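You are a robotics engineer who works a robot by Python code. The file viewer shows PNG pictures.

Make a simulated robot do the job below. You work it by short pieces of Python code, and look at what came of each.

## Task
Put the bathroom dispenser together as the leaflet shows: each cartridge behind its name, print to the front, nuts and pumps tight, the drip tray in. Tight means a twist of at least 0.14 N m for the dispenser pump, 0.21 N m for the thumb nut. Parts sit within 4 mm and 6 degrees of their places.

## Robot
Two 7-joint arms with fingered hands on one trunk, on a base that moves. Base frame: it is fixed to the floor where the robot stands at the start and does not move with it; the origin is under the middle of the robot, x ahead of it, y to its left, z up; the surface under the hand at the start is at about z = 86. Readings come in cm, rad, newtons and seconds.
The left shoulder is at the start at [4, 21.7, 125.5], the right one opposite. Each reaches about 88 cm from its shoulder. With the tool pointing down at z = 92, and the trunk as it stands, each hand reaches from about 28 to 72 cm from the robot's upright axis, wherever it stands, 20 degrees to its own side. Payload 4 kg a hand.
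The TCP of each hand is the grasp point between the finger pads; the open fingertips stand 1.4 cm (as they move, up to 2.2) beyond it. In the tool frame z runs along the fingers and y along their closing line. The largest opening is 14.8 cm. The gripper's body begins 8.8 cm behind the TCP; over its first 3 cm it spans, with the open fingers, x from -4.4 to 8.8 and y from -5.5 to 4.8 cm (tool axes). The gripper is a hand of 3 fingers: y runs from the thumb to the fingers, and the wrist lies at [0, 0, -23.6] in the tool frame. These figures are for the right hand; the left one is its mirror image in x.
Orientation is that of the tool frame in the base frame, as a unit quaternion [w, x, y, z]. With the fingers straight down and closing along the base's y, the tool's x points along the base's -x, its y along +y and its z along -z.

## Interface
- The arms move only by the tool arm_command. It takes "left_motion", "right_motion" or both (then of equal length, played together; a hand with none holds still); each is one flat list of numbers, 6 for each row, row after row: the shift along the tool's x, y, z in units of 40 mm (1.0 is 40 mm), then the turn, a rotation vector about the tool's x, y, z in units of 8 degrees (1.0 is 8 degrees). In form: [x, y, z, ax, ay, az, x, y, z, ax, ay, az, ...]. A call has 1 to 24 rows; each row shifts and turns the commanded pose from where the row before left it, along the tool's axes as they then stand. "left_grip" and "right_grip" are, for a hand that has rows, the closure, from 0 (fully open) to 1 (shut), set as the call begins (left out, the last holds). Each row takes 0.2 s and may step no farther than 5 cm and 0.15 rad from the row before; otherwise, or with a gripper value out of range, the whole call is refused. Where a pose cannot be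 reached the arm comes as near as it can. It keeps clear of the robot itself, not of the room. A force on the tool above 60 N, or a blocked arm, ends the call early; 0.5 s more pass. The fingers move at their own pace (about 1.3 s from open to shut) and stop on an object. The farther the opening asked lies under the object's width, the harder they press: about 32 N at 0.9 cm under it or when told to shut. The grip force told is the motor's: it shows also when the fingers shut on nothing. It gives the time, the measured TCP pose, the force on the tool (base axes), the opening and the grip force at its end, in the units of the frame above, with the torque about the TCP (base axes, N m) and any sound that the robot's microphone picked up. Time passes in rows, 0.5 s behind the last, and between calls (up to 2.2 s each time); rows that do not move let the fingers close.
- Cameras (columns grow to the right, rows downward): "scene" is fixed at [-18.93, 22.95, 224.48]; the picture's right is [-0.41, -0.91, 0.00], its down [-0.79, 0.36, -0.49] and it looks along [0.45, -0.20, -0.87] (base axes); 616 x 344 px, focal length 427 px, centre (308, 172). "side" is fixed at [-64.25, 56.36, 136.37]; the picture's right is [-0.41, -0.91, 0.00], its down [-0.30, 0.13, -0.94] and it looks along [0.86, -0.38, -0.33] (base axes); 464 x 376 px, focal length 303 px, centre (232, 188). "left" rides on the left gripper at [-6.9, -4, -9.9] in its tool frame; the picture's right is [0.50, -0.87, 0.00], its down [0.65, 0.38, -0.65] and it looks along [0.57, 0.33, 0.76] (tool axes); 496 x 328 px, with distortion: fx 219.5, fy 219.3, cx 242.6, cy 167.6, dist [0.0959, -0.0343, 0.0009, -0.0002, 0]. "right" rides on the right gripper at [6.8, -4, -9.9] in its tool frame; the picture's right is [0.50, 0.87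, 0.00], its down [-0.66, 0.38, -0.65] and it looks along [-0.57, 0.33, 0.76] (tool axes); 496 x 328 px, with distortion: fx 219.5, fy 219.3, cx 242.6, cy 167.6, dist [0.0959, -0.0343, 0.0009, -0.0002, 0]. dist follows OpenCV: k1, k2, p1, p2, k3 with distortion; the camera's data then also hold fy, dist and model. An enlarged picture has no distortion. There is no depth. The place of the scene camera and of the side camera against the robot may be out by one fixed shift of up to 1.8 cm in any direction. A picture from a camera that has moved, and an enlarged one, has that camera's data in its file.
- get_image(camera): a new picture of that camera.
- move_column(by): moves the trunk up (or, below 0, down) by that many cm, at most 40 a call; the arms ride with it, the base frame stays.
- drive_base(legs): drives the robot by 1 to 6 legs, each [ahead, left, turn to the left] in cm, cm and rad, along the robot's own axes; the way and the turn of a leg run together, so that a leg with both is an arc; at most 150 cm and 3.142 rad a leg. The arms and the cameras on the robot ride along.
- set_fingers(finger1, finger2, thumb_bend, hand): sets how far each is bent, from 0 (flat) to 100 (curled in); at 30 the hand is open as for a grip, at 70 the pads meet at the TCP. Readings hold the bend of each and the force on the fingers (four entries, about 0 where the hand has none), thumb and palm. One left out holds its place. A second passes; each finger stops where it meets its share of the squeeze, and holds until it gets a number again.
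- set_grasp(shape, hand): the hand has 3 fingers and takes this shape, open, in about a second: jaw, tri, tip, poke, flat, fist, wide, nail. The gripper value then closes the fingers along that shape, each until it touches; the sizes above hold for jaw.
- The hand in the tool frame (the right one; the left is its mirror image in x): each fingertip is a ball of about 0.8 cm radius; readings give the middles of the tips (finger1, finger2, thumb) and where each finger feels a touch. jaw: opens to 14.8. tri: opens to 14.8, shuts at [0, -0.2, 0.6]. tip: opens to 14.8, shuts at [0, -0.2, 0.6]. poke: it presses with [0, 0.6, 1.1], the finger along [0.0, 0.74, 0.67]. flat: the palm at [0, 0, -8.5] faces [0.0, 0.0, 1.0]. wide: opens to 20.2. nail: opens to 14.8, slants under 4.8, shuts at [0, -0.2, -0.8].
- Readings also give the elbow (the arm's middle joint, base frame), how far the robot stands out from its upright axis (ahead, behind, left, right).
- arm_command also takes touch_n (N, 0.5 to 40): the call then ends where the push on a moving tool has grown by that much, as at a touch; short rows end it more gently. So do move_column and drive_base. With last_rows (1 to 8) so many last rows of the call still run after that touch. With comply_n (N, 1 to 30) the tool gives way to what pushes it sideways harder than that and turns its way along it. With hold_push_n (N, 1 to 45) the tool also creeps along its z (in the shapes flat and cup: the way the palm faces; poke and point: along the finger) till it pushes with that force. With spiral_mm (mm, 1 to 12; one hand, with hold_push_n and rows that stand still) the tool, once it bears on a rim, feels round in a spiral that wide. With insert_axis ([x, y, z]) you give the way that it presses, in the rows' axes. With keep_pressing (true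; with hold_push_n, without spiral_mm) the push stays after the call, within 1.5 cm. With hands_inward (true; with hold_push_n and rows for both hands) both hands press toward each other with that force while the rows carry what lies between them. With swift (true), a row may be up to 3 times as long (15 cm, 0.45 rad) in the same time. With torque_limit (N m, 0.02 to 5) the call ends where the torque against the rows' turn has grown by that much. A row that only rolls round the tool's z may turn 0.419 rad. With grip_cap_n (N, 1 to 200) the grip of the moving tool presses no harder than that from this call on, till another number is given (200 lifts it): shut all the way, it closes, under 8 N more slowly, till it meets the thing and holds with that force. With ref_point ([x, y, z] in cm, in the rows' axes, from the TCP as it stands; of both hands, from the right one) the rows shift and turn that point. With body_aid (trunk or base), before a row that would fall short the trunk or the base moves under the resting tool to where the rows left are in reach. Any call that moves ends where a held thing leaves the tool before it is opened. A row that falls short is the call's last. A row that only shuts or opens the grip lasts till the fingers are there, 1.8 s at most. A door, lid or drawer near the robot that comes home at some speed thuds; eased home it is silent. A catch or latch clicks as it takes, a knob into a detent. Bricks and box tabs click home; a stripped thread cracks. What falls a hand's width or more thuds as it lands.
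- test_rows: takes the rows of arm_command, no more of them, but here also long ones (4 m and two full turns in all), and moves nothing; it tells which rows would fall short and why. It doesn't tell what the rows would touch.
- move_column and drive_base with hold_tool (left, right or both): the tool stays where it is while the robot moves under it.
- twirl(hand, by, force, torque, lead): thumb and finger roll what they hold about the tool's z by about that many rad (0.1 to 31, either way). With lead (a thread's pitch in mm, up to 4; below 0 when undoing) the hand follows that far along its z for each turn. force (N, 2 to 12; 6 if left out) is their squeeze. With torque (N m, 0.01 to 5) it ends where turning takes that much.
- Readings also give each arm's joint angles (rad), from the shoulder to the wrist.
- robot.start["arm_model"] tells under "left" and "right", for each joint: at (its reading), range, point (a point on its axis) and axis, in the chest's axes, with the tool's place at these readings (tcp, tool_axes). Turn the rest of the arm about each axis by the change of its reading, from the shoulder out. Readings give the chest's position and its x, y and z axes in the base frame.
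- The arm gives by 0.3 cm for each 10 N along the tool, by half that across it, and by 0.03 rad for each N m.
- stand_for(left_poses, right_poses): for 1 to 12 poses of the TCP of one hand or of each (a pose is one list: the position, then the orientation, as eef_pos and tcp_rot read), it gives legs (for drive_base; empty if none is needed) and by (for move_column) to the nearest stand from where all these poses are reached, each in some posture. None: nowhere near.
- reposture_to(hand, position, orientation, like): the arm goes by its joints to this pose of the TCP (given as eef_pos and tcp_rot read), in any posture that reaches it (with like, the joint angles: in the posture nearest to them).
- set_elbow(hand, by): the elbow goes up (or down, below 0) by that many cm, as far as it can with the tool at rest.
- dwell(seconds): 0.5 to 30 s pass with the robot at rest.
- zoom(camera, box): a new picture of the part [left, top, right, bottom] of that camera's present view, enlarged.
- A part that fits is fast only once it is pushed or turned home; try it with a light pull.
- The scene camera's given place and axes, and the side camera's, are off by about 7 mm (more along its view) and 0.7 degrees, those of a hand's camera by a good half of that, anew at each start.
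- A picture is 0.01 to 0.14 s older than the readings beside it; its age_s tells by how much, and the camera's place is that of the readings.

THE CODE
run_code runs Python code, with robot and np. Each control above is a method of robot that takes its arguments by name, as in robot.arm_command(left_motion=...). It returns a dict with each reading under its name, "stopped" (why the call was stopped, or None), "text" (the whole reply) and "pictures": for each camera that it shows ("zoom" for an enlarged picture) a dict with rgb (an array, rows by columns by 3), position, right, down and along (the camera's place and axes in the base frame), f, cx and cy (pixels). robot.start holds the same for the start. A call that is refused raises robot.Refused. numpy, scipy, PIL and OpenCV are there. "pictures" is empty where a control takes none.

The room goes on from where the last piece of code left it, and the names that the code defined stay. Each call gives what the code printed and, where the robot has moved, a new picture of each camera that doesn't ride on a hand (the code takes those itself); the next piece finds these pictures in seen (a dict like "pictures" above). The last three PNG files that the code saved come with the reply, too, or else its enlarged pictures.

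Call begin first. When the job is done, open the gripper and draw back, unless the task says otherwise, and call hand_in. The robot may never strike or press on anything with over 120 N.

Request:
begin()

```text
The code runs in /workdir/runs/start0.
time: 0.0
left_eef_pos: [29.32, 34.58, 116.65]
left_tcp_rot: [0.0, 0.0, 1.0, -0.002]
left_force: [-0.2, 0.3, 0.3]
left_ft_torque: [-0.04, 0.0, 0.0]
left_grip_width: 14.78
left_finger_force: 0.0
left_shape: jaw
left_bend: [30.0, 30.0, 30.0]
left_finger forces: [0.0, 0.1, 0.0, 0.1, 0.0, 0.1]
left_fingertips: [[-7.07, 4.06, 0.58], [7.09, 4.11, 0.63], [0.03, -8.25, 0.61]]
left_joint angles: [-0.087, 2.075, 0.361, 2.34, -1.543, 1.672, -1.239]
left_elbow: [8.13, 53.07, 143.74]
right_eef_pos: [37.91, 5.77, 116.6]
right_tcp_rot: [-0.001, 0.001, 1.0, 0.0]
right_force: [-0.4, 0.6, 0.7]
right_ft_torque: [0.03, 0.0, -0.03]
right_grip_width: 14.79
right_finger_force: 0.1
right_shape: jaw
right_bend: [30.0, 30.0, 30.0]
right_finger forces: [0.0, 0.0, 0.0, 0.0, 0.0, 0.0]
right_fingertips: [[7.09, 4.14, 0.57], [-7.11, 4.16, 0.6], [0.04, -8.22, 0.56]]
right_joint angles: [1.831, 0.087, -1.382, 1.782, -2.0, 2.124, 2.583]
right_elbow: [39.2, -21.94, 135.44]
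trunk travel left (down, up): [-42.5, 8.1]
robot x, y, heading: [-0.33, 0.07, 0.002]
stands out: [46.7, 27.6, 61.4, 28.2]
chest position: [0.44, 0.22, 125.41]
chest axes: [[1.0, 0.0, -0.0035], [0.0, 1.0, -0.0019], [0.0035, 0.0019, 1.0]]
at 0 s; pictures: scene, side
```

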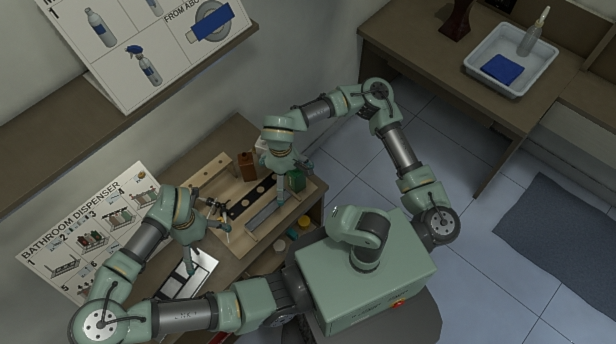

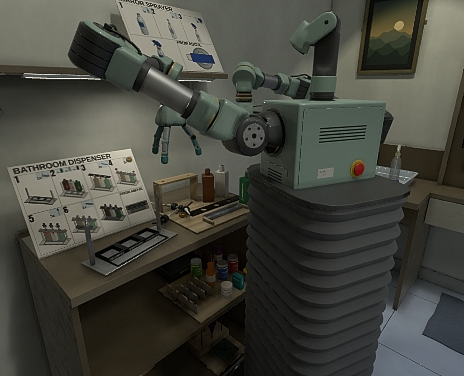

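```python
from PIL import Image
import os
def save(p,name,scale=1):
    im=Image.fromarray(p['rgb'].astype(np.uint8))
    if scale!=1: im=im.resize((int(im.width*scale),int(im.height*scale)),Image.LANCZOS)
    im.save(name)
print(robot.start.keys())
r=robot.zoom(camera='side',box=[0,140,170,265]); print(r['text']); print(r['pictures']['zoom']['rgb'].shape)
save(r['pictures']['zoom'],'a.png')
r=robot.get_image(camera='left'); save(r['pictures']['left'],'b.png',2); print({k:v for k,v in r['pictures']['left'].items() if k!='rgb'})
r=robot.get_image(camera='right'); save(r['pictures']['right'],'c.png',2)
```

```text
dict_keys(['stopped', 'text', 'time', 'left_eef_pos', 'left_tcp_rot', 'left_force', 'left_ft_torque', 'left_grip_width', 'left_finger_force', 'left_shape', 'left_bend', 'left_finger forces', 'left_fingertips', 'left_joint angles', 'left_elbow', 'right_eef_pos', 'right_tcp_rot', 'right_force', 'right_ft_torque', 'right_grip_width', 'right_finger_force', 'right_shape', 'right_bend', 'right_finger forces', 'right_fingertips', 'right_joint angles', 'right_elbow', 'trunk travel left (down, up)', 'robot x, y, heading', 'stands out', 'chest position', 'chest axes', 'pictures', 'arm_model'])
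2.73 times; it has an f, cx and cy of its own
(376, 464, 3)
{'position': array([ 36.22,  30.59, 126.47]), 'right': array([-0.499 , -0.8666,  0.0018]), 'down': array([-0.6552,  0.3785,  0.6538]), 'along': array([-0.5673,  0.3251, -0.7567]), 'f': 219.5, 'cx': 242.6, 'cy': 167.6, 'fy': 219.3, 'dist': array([ 0.0959, -0.0343,  0.0009, -0.0002,  0.    ]), 'model': 'radial', 'age_s': 0.045}
at 0 s; pictures: a.png, b.png, c.png
```

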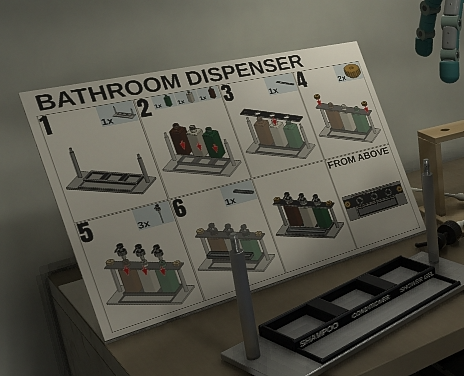

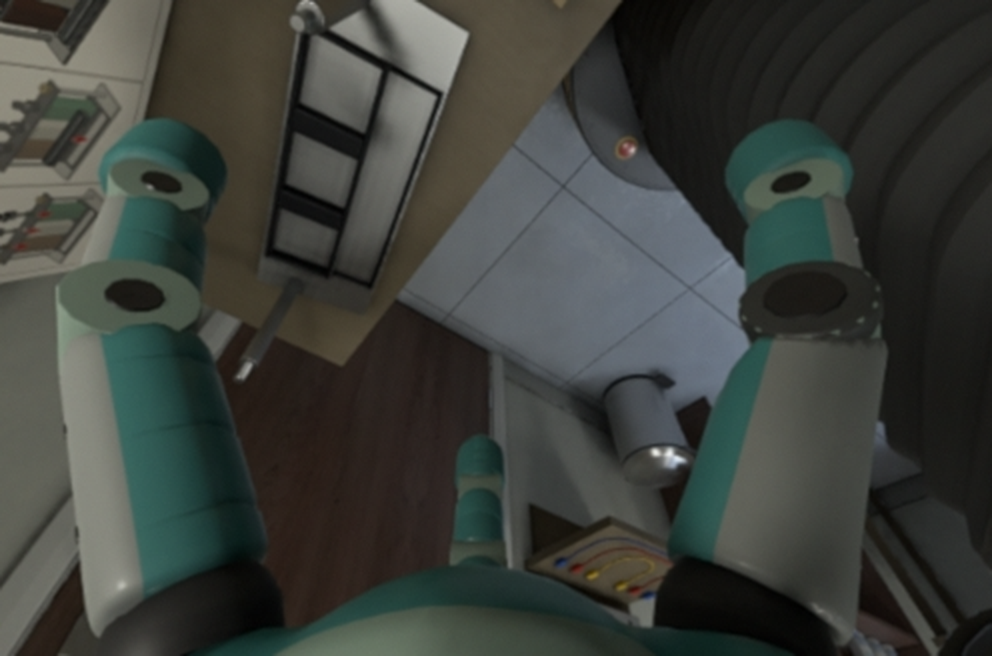

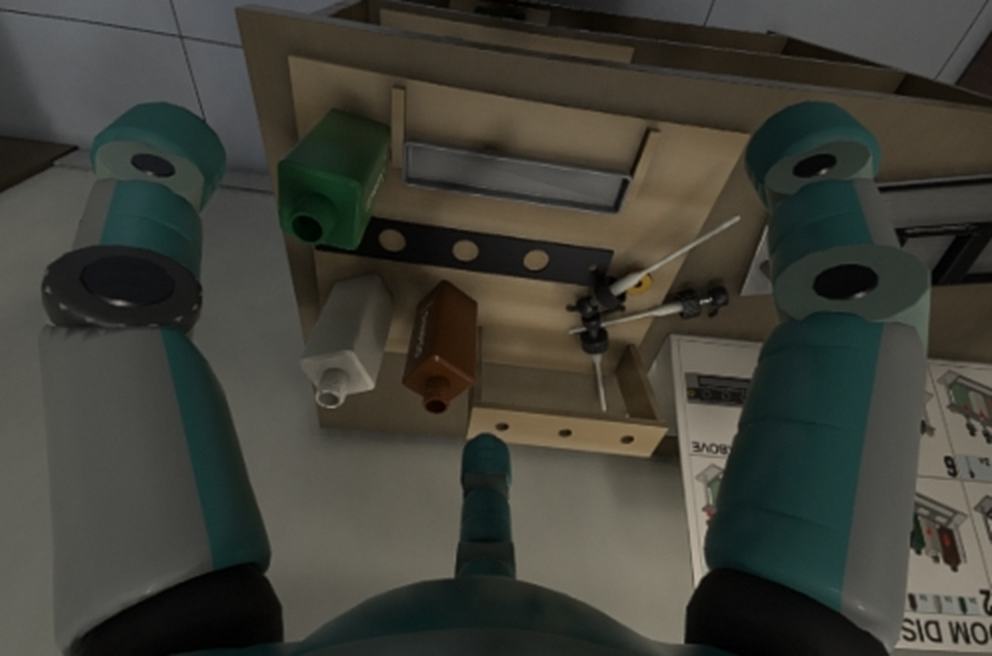

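```python
def zoom(cam,box,name=None,scale=2):
    r=robot.zoom(camera=cam,box=[float(b) for b in box]); p=r['pictures']['zoom']
    if name: save(p,name,scale)
    return p
zoom('side',[5,160,82,222],'a.png')
zoom('side',[70,148,147,210],'b.png')
zoom('side',[20,195,97,257],'c.png')
```

```text
at 0 s; pictures: a.png, b.png, c.png
```

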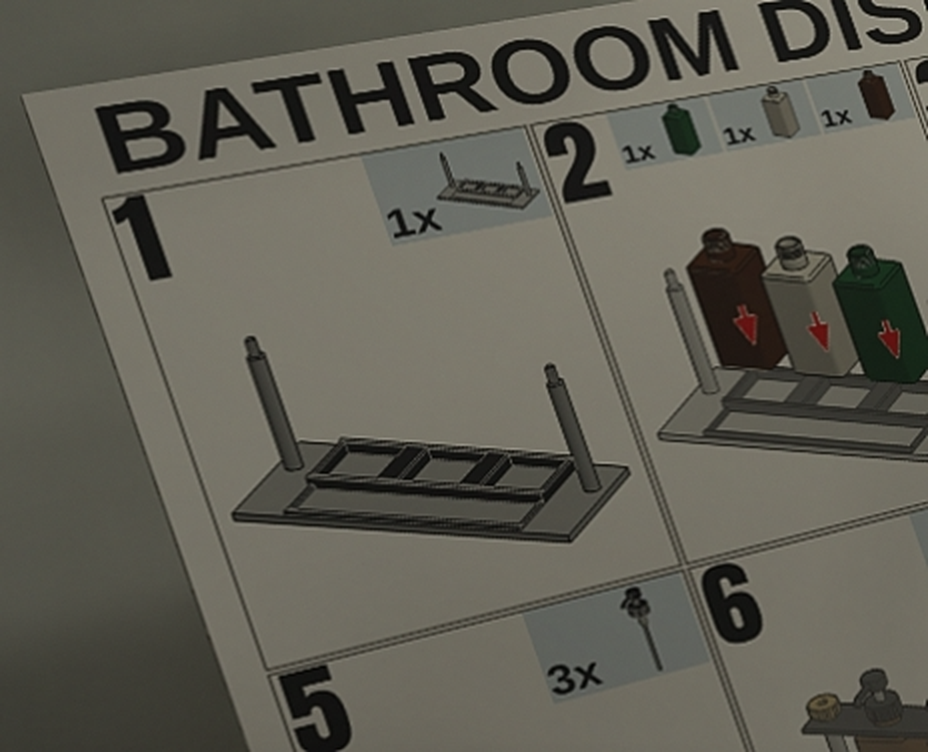

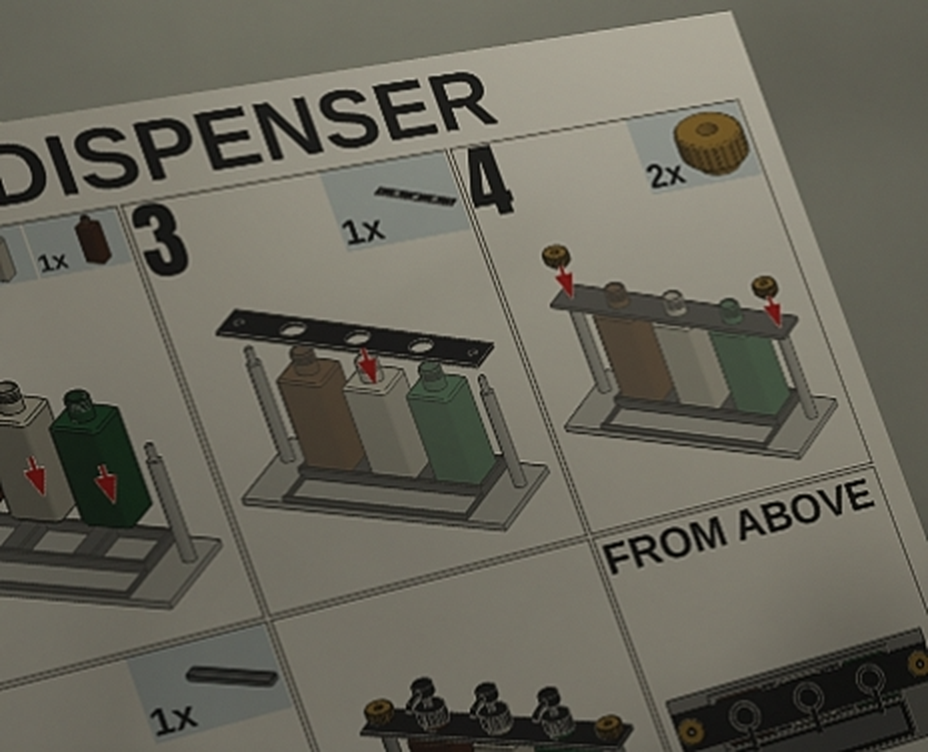

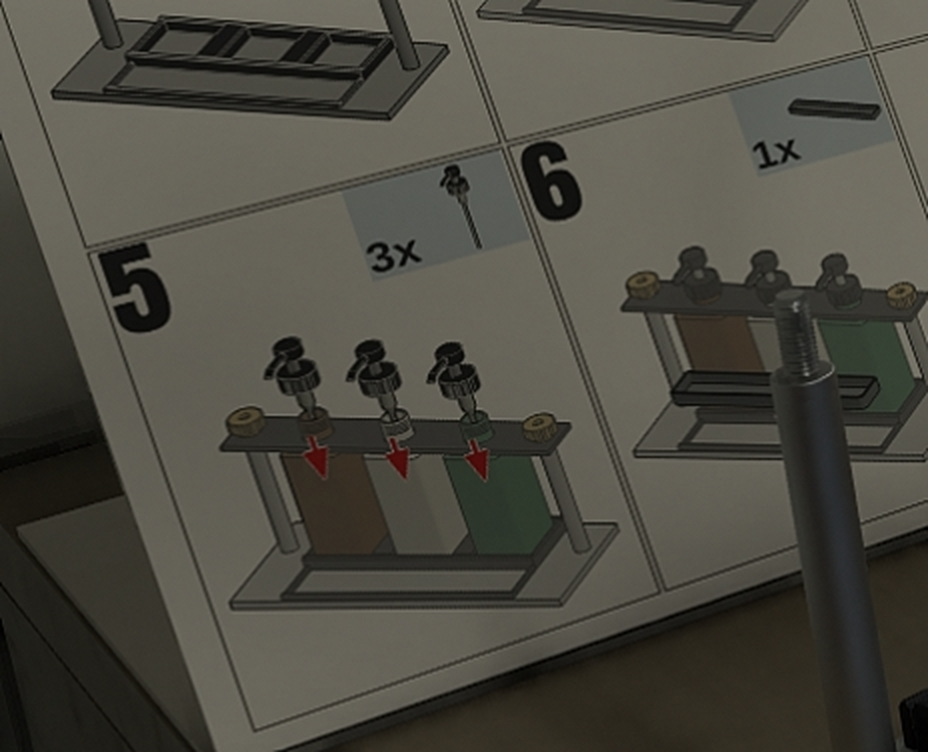

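```python
zoom('side',[85,180,162,242],'a.png')
zoom('side',[145,155,255,240],'b.png')
zoom('scene',[170,130,340,270],'c.png')
```

```text
at 0 s; pictures: a.png, b.png, c.png
```

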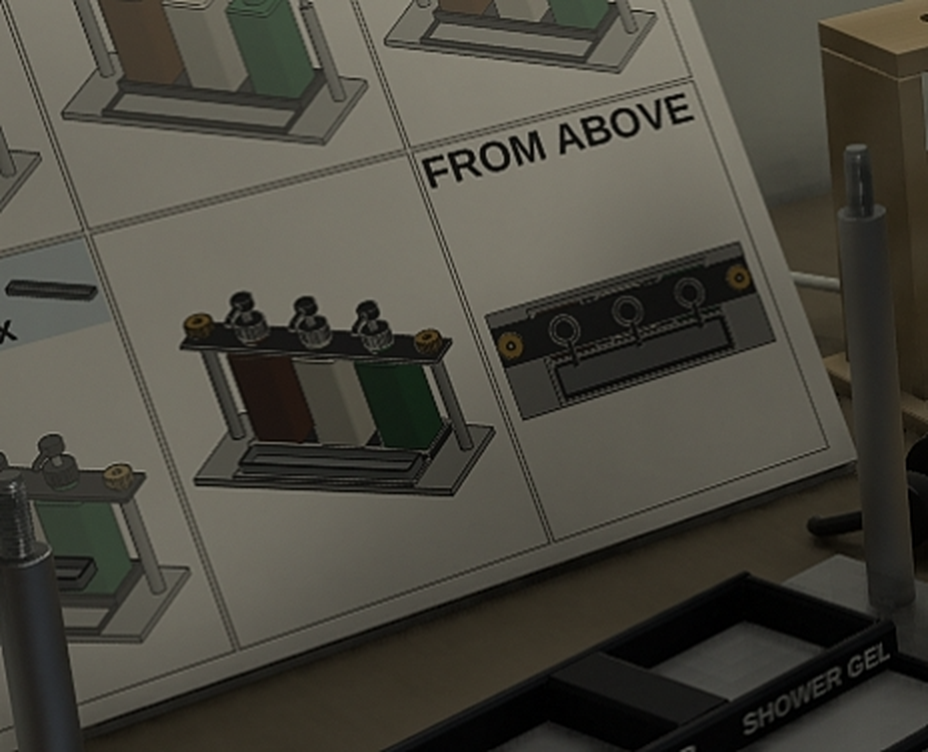

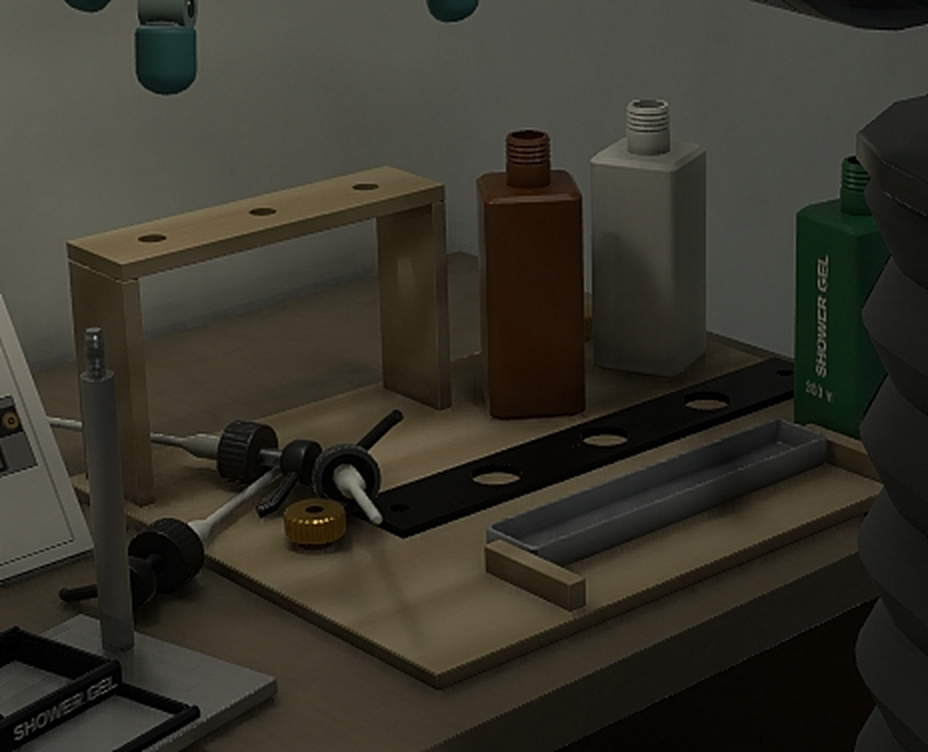

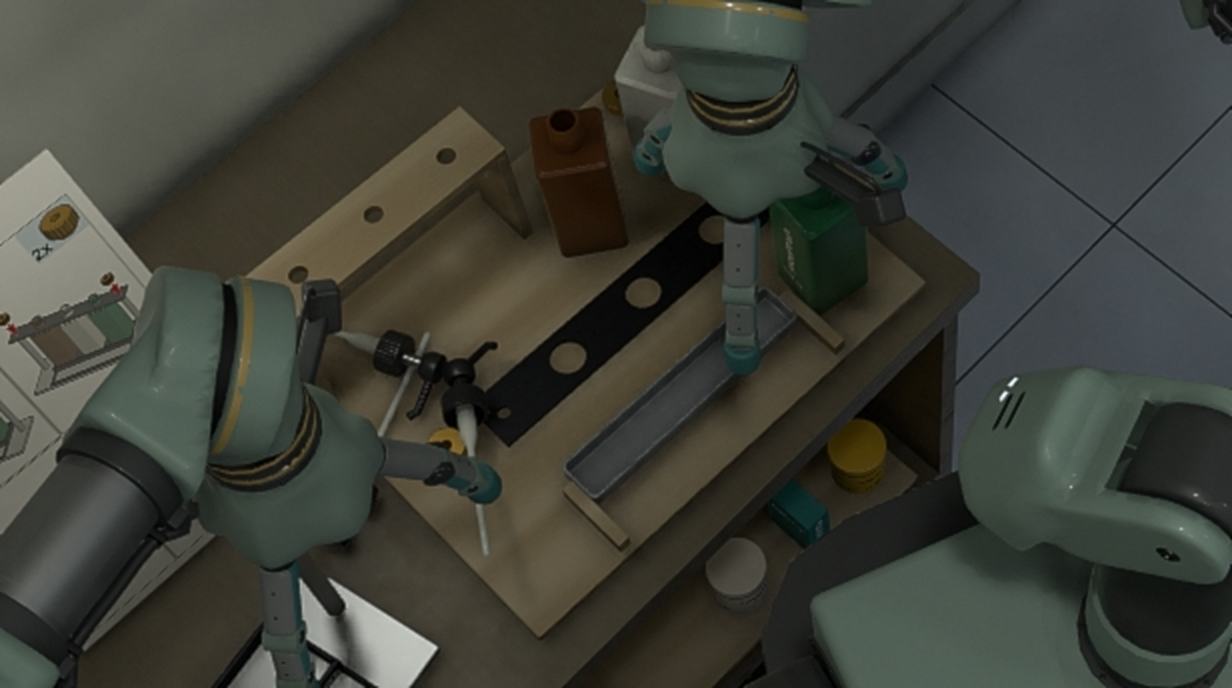

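```python
import cv2
from scipy.spatial.transform import Rotation as Rot
np.set_printoptions(precision=3,suppress=True,linewidth=160)
def q2R(q): return Rot.from_quat([q[1],q[2],q[3],q[0]]).as_matrix()
def R2q(R):
    q=Rot.from_matrix(R).as_quat(); return [float(q[3]),float(q[0]),float(q[1]),float(q[2])]
def ray(p,u,v):
    fx=p['f']; fy=p.get('fy',fx)
    if 'dist' in p and p['dist'] is not None and np.any(p['dist']):
        K=np.array([[fx,0,p['cx']],[0,fy,p['cy']],[0,0,1.]])
        x,y=cv2.undistortPoints(np.array([[[u,v]]],float),K,np.array(p['dist'],float))[0,0]
    else: x,y=(u-p['cx'])/fx,(v-p['cy'])/fy
    d=np.array(p['right'])*x+np.array(p['down'])*y+np.array(p['along'])
    return np.array(p['position'],float),d/np.linalg.norm(d)
def onz(p,u,v,z):
    o,d=ray(p,u,v); return o+d*(z-o[2])/d[2]
def proj(p,P):
    P=np.array(P,float)-p['position']
    c=np.array([P@p['right'],P@p['down'],P@p['along']])
    x,y=c[0]/c[2],c[1]/c[2]
    if 'dist' in p and p['dist'] is not None:
        k1,k2,p1,p2,k3=p['dist']; r2=x*x+y*y; s=1+k1*r2+k2*r2*r2+k3*r2**3
        x,y=x*s+2*p1*x*y+p2*(r2+2*x*x), y*s+p1*(r2+2*y*y)+2*p2*x*y
    return np.array([x*p['f']+p['cx'],y*p.get('fy',p['f'])+p['cy']])
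def tri(*obs):
    A=np.zeros((3,3));b=np.zeros(3);rs=[]
    for p,u,v in obs:
        o,d=ray(p,u,v); M=np.eye(3)-np.outer(d,d); A+=M;b+=M@o; rs.append((o,M))
    X=np.linalg.solve(A,b)
    return X,np.array([np.linalg.norm(M@(X-o)) for o,M in rs])
ps=zoom('scene',[170,130,340,270]); pd=zoom('side',[145,155,255,240])
print({k:v for k,v in ps.items() if k!='rgb'})
for n,a,b in [('board corner',(540,637),(439,683)),('nut',(446,437),(315,509)),('brown neck',(564,121),(527,136)),('rack h1',(298,274),(152,238)),('rack h3',(446,156),(365,187)),('plate hole1',(568,357),(497,476)),('plate small',(504,413),(400,508)),('base corner',(438,650),(274,679))]:
    print(n,tri((ps,a[0]/2,a[1]/2),(pd,b[0]/2,b[1]/2)))
print(robot.start['arm_model'])
zoom('scene',[130,200,250,320],'a.png')
zoom('side',[70,205,190,290],'b.png')
```

```text
{'position': array([-18.93,  22.95, 224.48]), 'right': array([-0.41 , -0.912,  0.   ]), 'down': array([-0.794,  0.357, -0.492]), 'along': array([ 0.449, -0.202, -0.87 ]), 'f': 1048.7, 'cx': 438.2, 'cy': 103.2, 'age_s': 0.036}
board corner (array([32.542, 26.388, 83.436]), array([0.947, 0.947]))
nut (array([48.464, 27.521, 85.532]), array([0.947, 0.947]))
brown neck (array([61.194, 11.802, 99.439]), array([0.773, 0.773]))
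rack h1 (array([58.489, 32.575, 97.147]), array([0.877, 0.877]))
rack h3 (array([63.431, 20.232, 96.979]), array([0.8, 0.8]))
plate hole1 (array([51.445, 17.23 , 84.346]), array([0.881, 0.881]))
plate small (array([49.014, 23.092, 84.571]), array([0.942, 0.942]))
base corner (array([34.248, 33.179, 84.25 ]), array([1.044, 1.044]))
{'left': {'at': [-0.08744, 2.07589, 0.36076, 2.34014, -1.54252, 1.67255, -1.23866], 'range': [[-1.15192, 2.96706], [-0.40143, 2.56563], [-2.56563, 2.56563], [0.03491, 2.51327], [-2.86234, 2.86234], [-2.86234, 2.86234], [-3.00197, 3.00197]], 'point': [[3.56, 14.4, 0.12], [3.56, 21.42, 0.14], [4.01, 31.0, 5.44], [7.92, 52.83, 18.5], [15.88, 47.86, 18.49], [28.35, 34.05, 15.24], [28.39, 34.07, 9.74]], 'axis': [[0.0, -1.0, -0.0019], [0.9965, 0.0002, -0.0838], [-0.0405, -0.8742, -0.4839], [0.2832, 0.4544, -0.8446], [-0.6602, 0.7312, 0.172], [0.2789, 0.8173, 0.5042], [-0.0061, -0.0028, 1.0]], 'slides': [False, False, False, False, False, False, False], 'tcp': [28.5, 34.12, -8.32], 'tool_axes': [[-1.0, -0.0003, -0.0062], [-0.0004, 1.0, 0.0028], [0.0061, 0.0028, -1.0]]}, 'right': {'at': [1.83155, 0.08762, -1.38178, 1.78181, -2.0005, 2.12337, 2.58256], 'range': [[-1.15192, 2.96706], [-0.40143, 2.56563], [-2.56563, 2.56563], [0.03491, 2.51327], [-2.86234, 2.86234], [-2.86234, 2.86234], [-3.00197, 3.00197]], 'point': [[3.56, -14.88, 0.07], [3.56, -21.89, 0.05], [14.1, -22.86, 2.9], [38.78, -22.16, 10.17], [40.14, -13.14, 12.37], [36.95, 5.27, 15.14], [36.97, 5.29, 9.64]], 'axis': [[0.0, -1.0, -0.0019], [0.2611, 0.0018, -0.9653], [0.9616, -0.0879, 0.26], [-0.2724, -0.189, 0.9434], [-0.1684, 0.9747, 0.1467], [-0.7317, 0.4621, -0.501], [0.0036, 0.004, -1.0]], 'slides': [False, False, False, False, False, False, False], 'tcp': [37.04, 5.36, -8.43], 'tool_axes':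 [[-1.0, 0.0013, -0.0036], [0.0013, 1.0, 0.004], [0.0036, 0.004, -1.0]]}}
at 0 s; pictures: a.png, b.png
```

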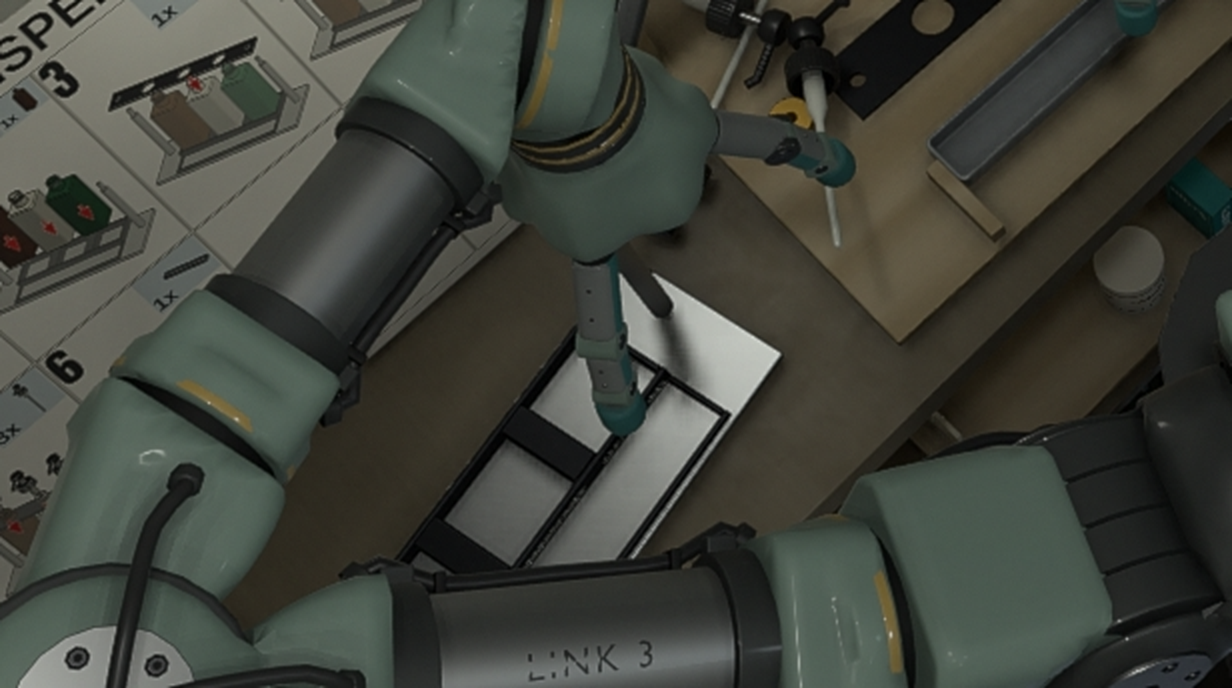

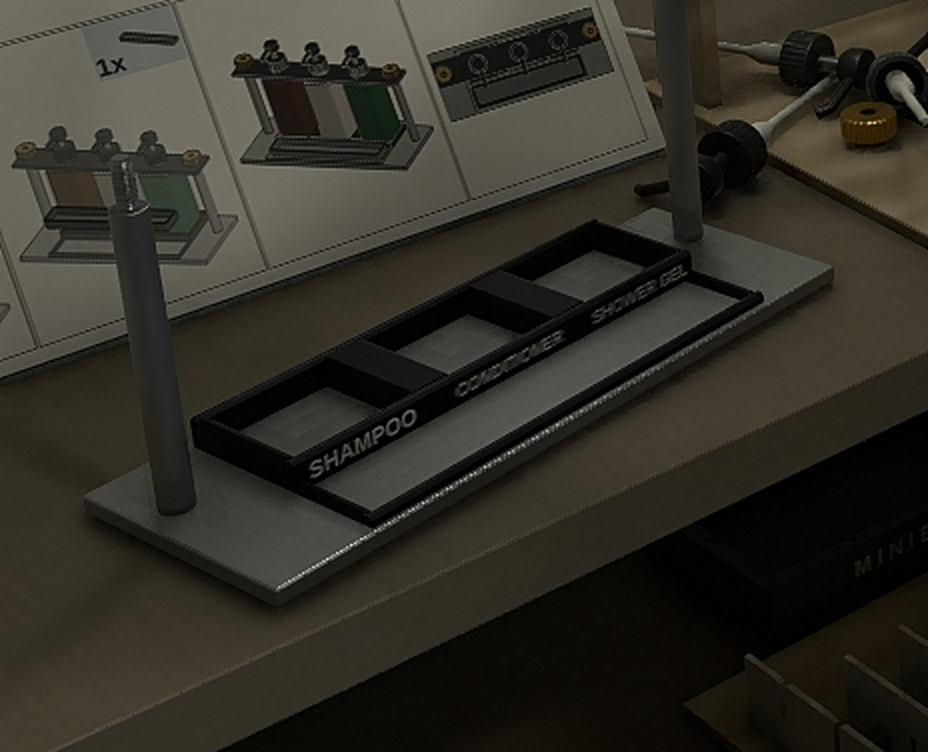

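```python
r=robot.get_image(camera='scene'); Ps=r['pictures']['scene']; save(Ps,'a.png',2)
r=robot.get_image(camera='side'); Pd=r['pictures']['side']; save(Pd,'b.png',2)
print(r.keys())
zoom('side',[130,10,260,115],'c.png')
```

```text
dict_keys(['stopped', 'text', 'taken', 'pictures'])
at 0 s; pictures: a.png, b.png, c.png
```

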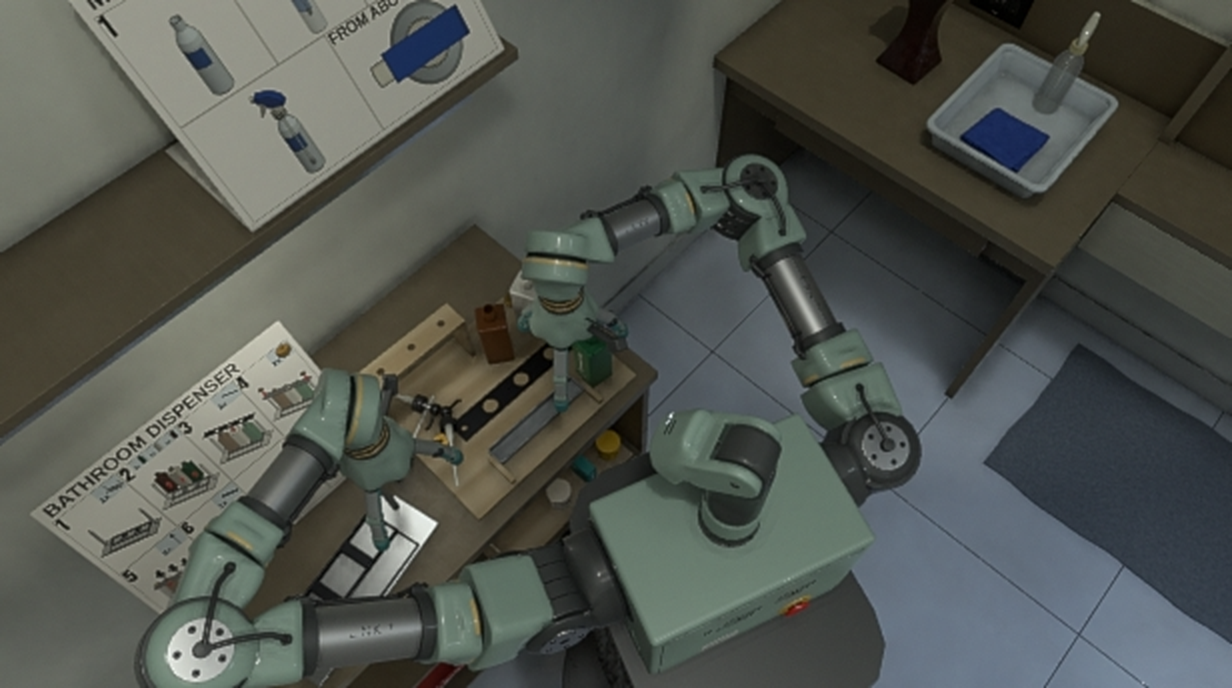

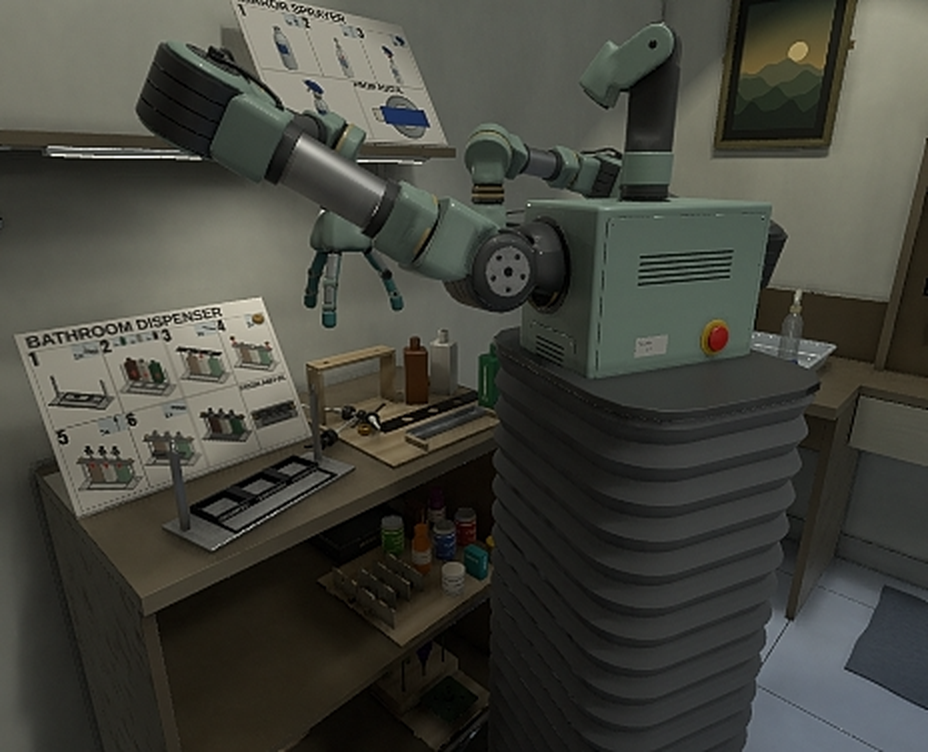

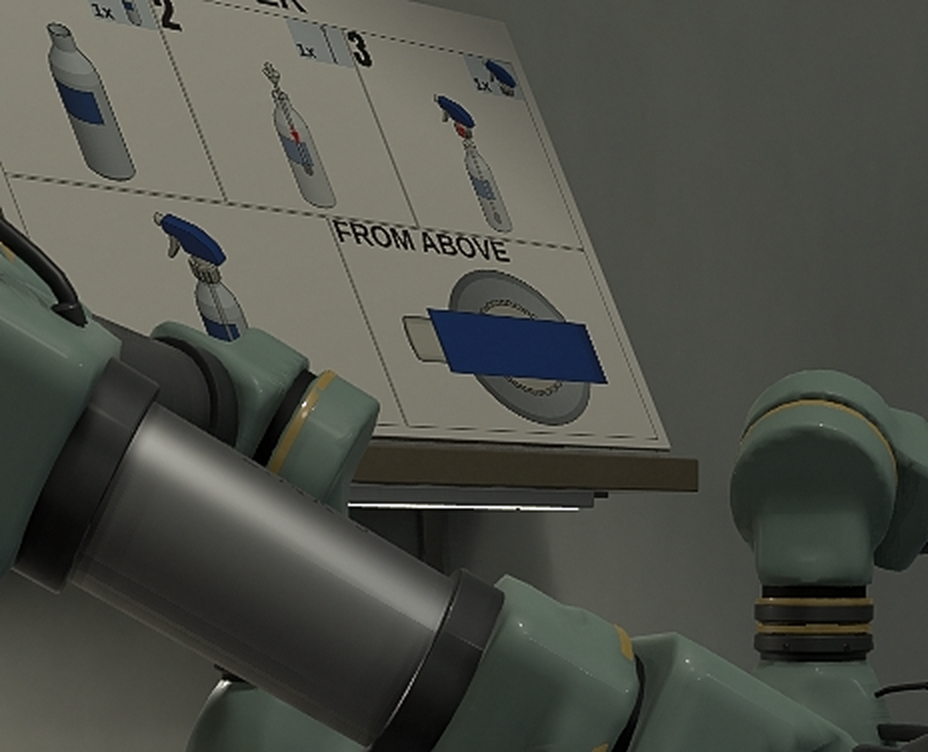

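```python
for n,a,b in [('shelf corner',(518,52),(455,149)),('leaflet TL',(31,513),(15,333)),('leaflet TR',(277,322),(262,297)),('bench backright',(477,226),(395,342))]:
    print(n,tri((Ps,a[0]/2,a[1]/2),(Pd,b[0]/2,b[1]/2)))
print('shelf edge', onz(Ps,0,432/2,140), onz(Ps,518/2,52/2,140))
print('bench', onz(Ps,657/2,372/2,84), onz(Ps,477/2,226/2,84), onz(Pd,141/2,598/2,84), onz(Pd,35/2,473/2,84))
print('leaflet bottom', onz(Pd,78/2,516/2,84), onz(Pd,312/2,434/2,84))
print('base', onz(Pd,210/2,549/2,85), onz(Pd,163/2,526/2,85),onz(Pd,354/2,467/2,85))
```

```text
shelf corner (array([ 73.518,  -3.112, 140.117]), array([0.33, 0.33]))
leaflet TL (array([ 48.178,  82.022, 111.301]), array([1.195, 1.195]))
leaflet TR (array([ 65.113,  43.601, 110.78 ]), array([0.617, 0.617]))
bench backright (array([85.542,  7.733, 91.601]), array([1.957, 1.957]))
shelf edge [ 41.886  68.172 140.   ] [ 73.468  -3.435 140.   ]
bench [ 44.986 -14.13   84.   ] [90.608  4.969 84.   ] [11.272 68.099 84.   ] [56.595 87.373 84.   ]
leaflet bottom [36.926 78.242 84.   ] [53.266 38.438 84.   ]
base [17.404 59.471 85.   ] [26.554 65.695 85.   ] [33.499 34.568 85.   ]
at 0 s; pictures: none, as the robot has not moved
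```

```python
S=dict(robot.start)
def upd(r):
    global S
    for k,v in r.items():
        if k not in('pictures',): S[k]=v
    return r
def pose(h): return np.array(S[h+'_eef_pos'],float), q2R(S[h+'_tcp_rot'])
RD=np.diag([-1.,1,-1])
def Rz(d): return Rot.from_euler('z',d,degrees=True).as_matrix()
def Rx(d): return Rot.from_euler('x',d,degrees=True).as_matrix()
def Ry(d): return Rot.from_euler('y',d,degrees=True).as_matrix()
def Rax(ax,d):
    ax=np.array(ax,float); return Rot.from_rotvec(ax/np.linalg.norm(ax)*np.radians(d)).as_matrix()
def down(yaw): return Rz(yaw)@RD
def yaw_of(R):
    M=R@RD.T; return np.degrees(np.arctan2(M[1,0]-M[0,1],M[0,0]+M[1,1]))
def mkrows(p0,R0,wps,step=3.0,astep=0.12,nmin=1):
    rows=[]
    for p1,R1 in wps:
        p1=np.array(p1,float)
        rv=Rot.from_matrix(R0.T@R1).as_rotvec()
        n=max(nmin,int(np.ceil(np.linalg.norm(p1-p0)/step-1e-9)),int(np.ceil(np.linalg.norm(rv)/astep-1e-9)))
        Rc=R0.copy(); dR=Rot.from_rotvec(rv/n).as_matrix()
        for i in range(n):
            rows.append(list(Rc.T@(p1-p0)/n/4.0)+list(np.degrees(rv/n)/8.0)); Rc=Rc@dR
        p0,R0=p1,R1
    return rows
def flat(rows): return [float(x) for r in rows for x in r]
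def brief(h):
    p,R=pose(h)
    t=np.degrees(np.arccos(np.clip(-R[2,2],-1,1)))
    print(h,'t',S['time'],'p',p,'yaw %.1f tilt %.1f'%(yaw_of(R),t),'F',S[h+'_force'],'T',S[h+'_ft_torque'],'w',S[h+'_grip_width'],'ff',S[h+'_finger_force'],'q',S[h+'_joint angles'],'elb',S[h+'_elbow'],'stop',S.get('stopped'))
def test(h,wps):
    p0,R0=pose(h); rows=mkrows(p0,R0,wps,step=6,astep=0.25)
    r=robot.test_rows(**{h+'_motion':flat(rows[:24])}); return r
def move(h,p=None,R=None,step=3.0,astep=0.12,grip=None,wps=None,quiet=False,nmin=1,tail=0,**kw):
    p0,R0=pose(h)
    if wps is None: wps=[(p0 if p is None else p, R0 if R is None else R)]
    rows=mkrows(p0,R0,wps,step,astep,nmin)+[[0]*6]*tail
    for i in range(0,len(rows),24):
        a={h+'_motion':flat(rows[i:i+24])}; a.update(kw)
        if grip is not None: a[h+'_grip']=float(grip)
        r=upd(robot.arm_command(**a))
        if r['stopped']: break
    if not quiet: brief(h)
    return r
def pic(cam,name=None,scale=2):
    p=robot.get_image(camera=cam)['pictures'][cam]
    if name: save(p,name,scale)
    if cam in('left','right'): p['tcp']=pose(cam)
    return p
r=test('right',[([45,8,116],down(-7.5))]); print(r['text'])
r=move('right',[45,12,114],down(-7.5)); print(r['text']); print(r.keys())
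p=pic('right','a.png')
```

```text
every row is in reach
right fingertips at the last pose, as now bent (base frame): [[38.3, 12.9, 115.6], [52.4, 11.1, 115.6], [43.7, -0.2, 115.5]]
right t 2.2 p [ 44.9   12.01 114.06] yaw -7.3 tilt 0.2 F [0.2, -0.1, 0.1] T [-0.01, -0.01, 0.01] w 14.79 ff 0.0 q [1.808, -0.086, -1.485, 1.37, -2.047, 2.063, 2.482] elb [39.21, -15.59, 134.38] stop None
time: 2.2
left_eef_pos: [29.35, 34.57, 116.64]
left_tcp_rot: [-0.001, 0.0, 1.0, -0.002]
left_force: [0.6, -0.3, -0.3]
left_ft_torque: [0.01, 0.01, 0.03]
left_grip_width: 14.78
left_finger_force: 0.1
left_shape: jaw
left_bend: [30.0, 30.0, 30.0]
left_finger forces: [0.0, 0.0, 0.0, 0.0, 0.0, 0.0]
left_fingertips: [[-7.07, 4.06, 0.58], [7.09, 4.11, 0.63], [0.03, -8.25, 0.61]]
left_joint angles: [-0.089, 2.077, 0.363, 2.34, -1.541, 1.67, -1.237]
left_elbow: [8.4, 53.24, 143.92]
right_eef_pos: [44.9, 12.01, 114.06]
right_tcp_rot: [-0.001, 0.064, 0.998, 0.001]
right_force: [0.2, -0.1, 0.1]
right_ft_torque: [-0.01, -0.01, 0.01]
right_grip_width: 14.79
right_finger_force: 0.0
right_shape: jaw
right_bend: [30.0, 30.0, 30.0]
right_finger forces: [0.0, 0.0, 0.0, 0.0, 0.0, 0.1]
right_fingertips: [[7.09, 4.14, 0.57], [-7.11, 4.16, 0.6], [0.04, -8.22, 0.56]]
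right_joint angles: [1.808, -0.086, -1.485, 1.37, -2.047, 2.063, 2.482]
right_elbow: [39.21, -15.59, 134.38]
right joints allow a turn about the tool's z of: [0.873, -5.411]
trunk travel left (down, up): [-42.5, 8.1]
robot x, y, heading: [-0.33, 0.07, 0.002]
stands out: [53.6, 27.6, 61.4, 27.6]
chest position: [0.45, 0.26, 125.41]
chest axes: [[1.0, 0.0, -0.0036], [0.0, 1.0, -0.0022], [0.0036, 0.0022, 1.0]]
dict_keys(['stopped', 'text', 'time', 'left_eef_pos', 'left_tcp_rot', 'left_force', 'left_ft_torque', 'left_grip_width', 'left_finger_force', 'left_shape', 'left_bend', 'left_finger forces', 'left_fingertips', 'left_joint angles', 'left_elbow', 'right_eef_pos', 'right_tcp_rot', 'right_force', 'right_ft_torque', 'right_grip_width', 'right_finger_force', 'right_shape', 'right_bend', 'right_finger forces', 'right_fingertips', 'right_joint angles', 'right_elbow', "right joints allow a turn about the tool's z of", 'trunk travel left (down, up)', 'robot x, y, heading', 'stands out', 'chest position', 'chest axes', 'pictures'])
at 2 s; pictures: scene, side, a.png
```

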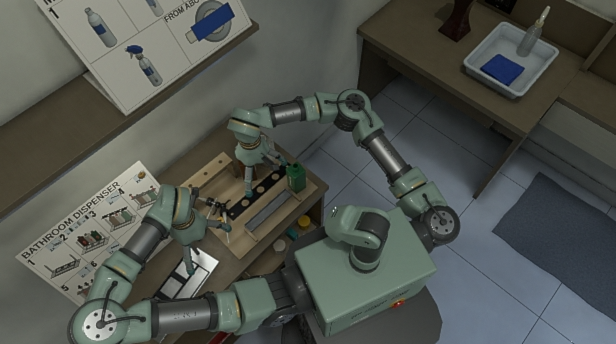

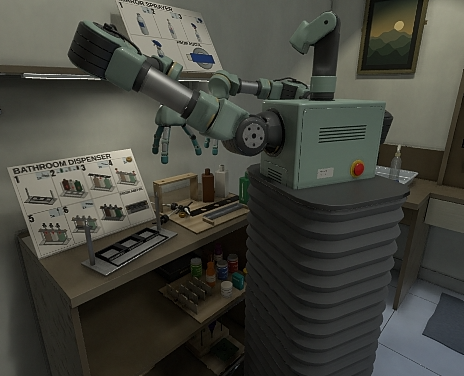

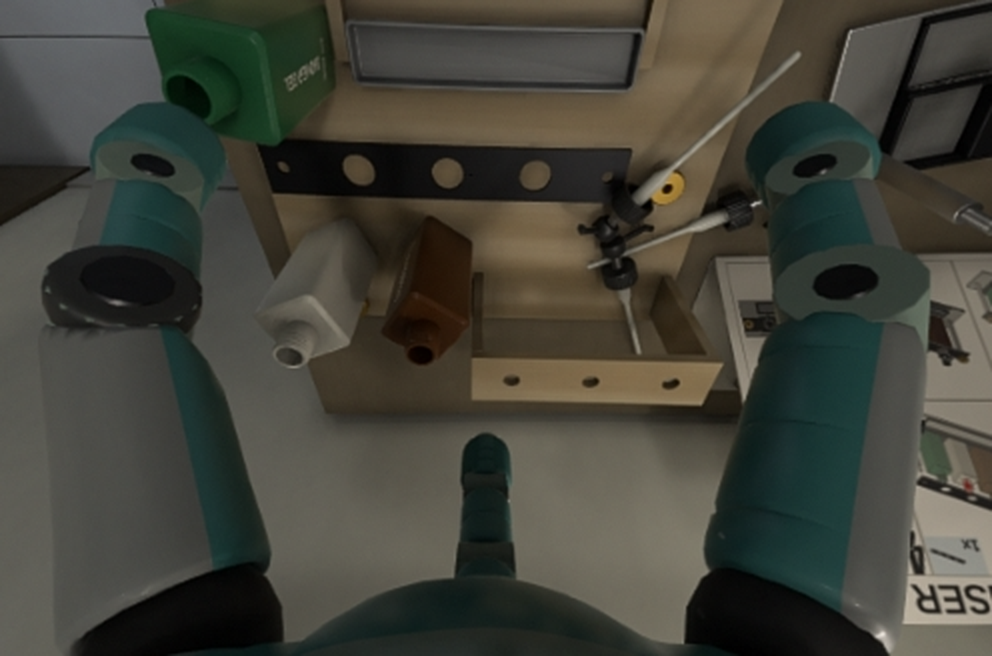

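```python
z1=zoom('right',[270,20,410,185],'a.png')
print({k:v for k,v in z1.items() if k!='rgb'})
z2=zoom('right',[115,60,255,190],'b.png')
z3=zoom('right',[160,0,340,120],'c.png')
```

```text
{'position': array([ 37.71,   9.  , 124.  ]), 'right': array([-0.385,  0.923,  0.004]), 'down': array([0.7  , 0.289, 0.653]), 'along': array([ 0.601,  0.254, -0.758]), 'f': 444.3, 'cx': 58.4, 'cy': 289.1, 'age_s': 0.04}
at 2 s; pictures: a.png, b.png, c.png
```

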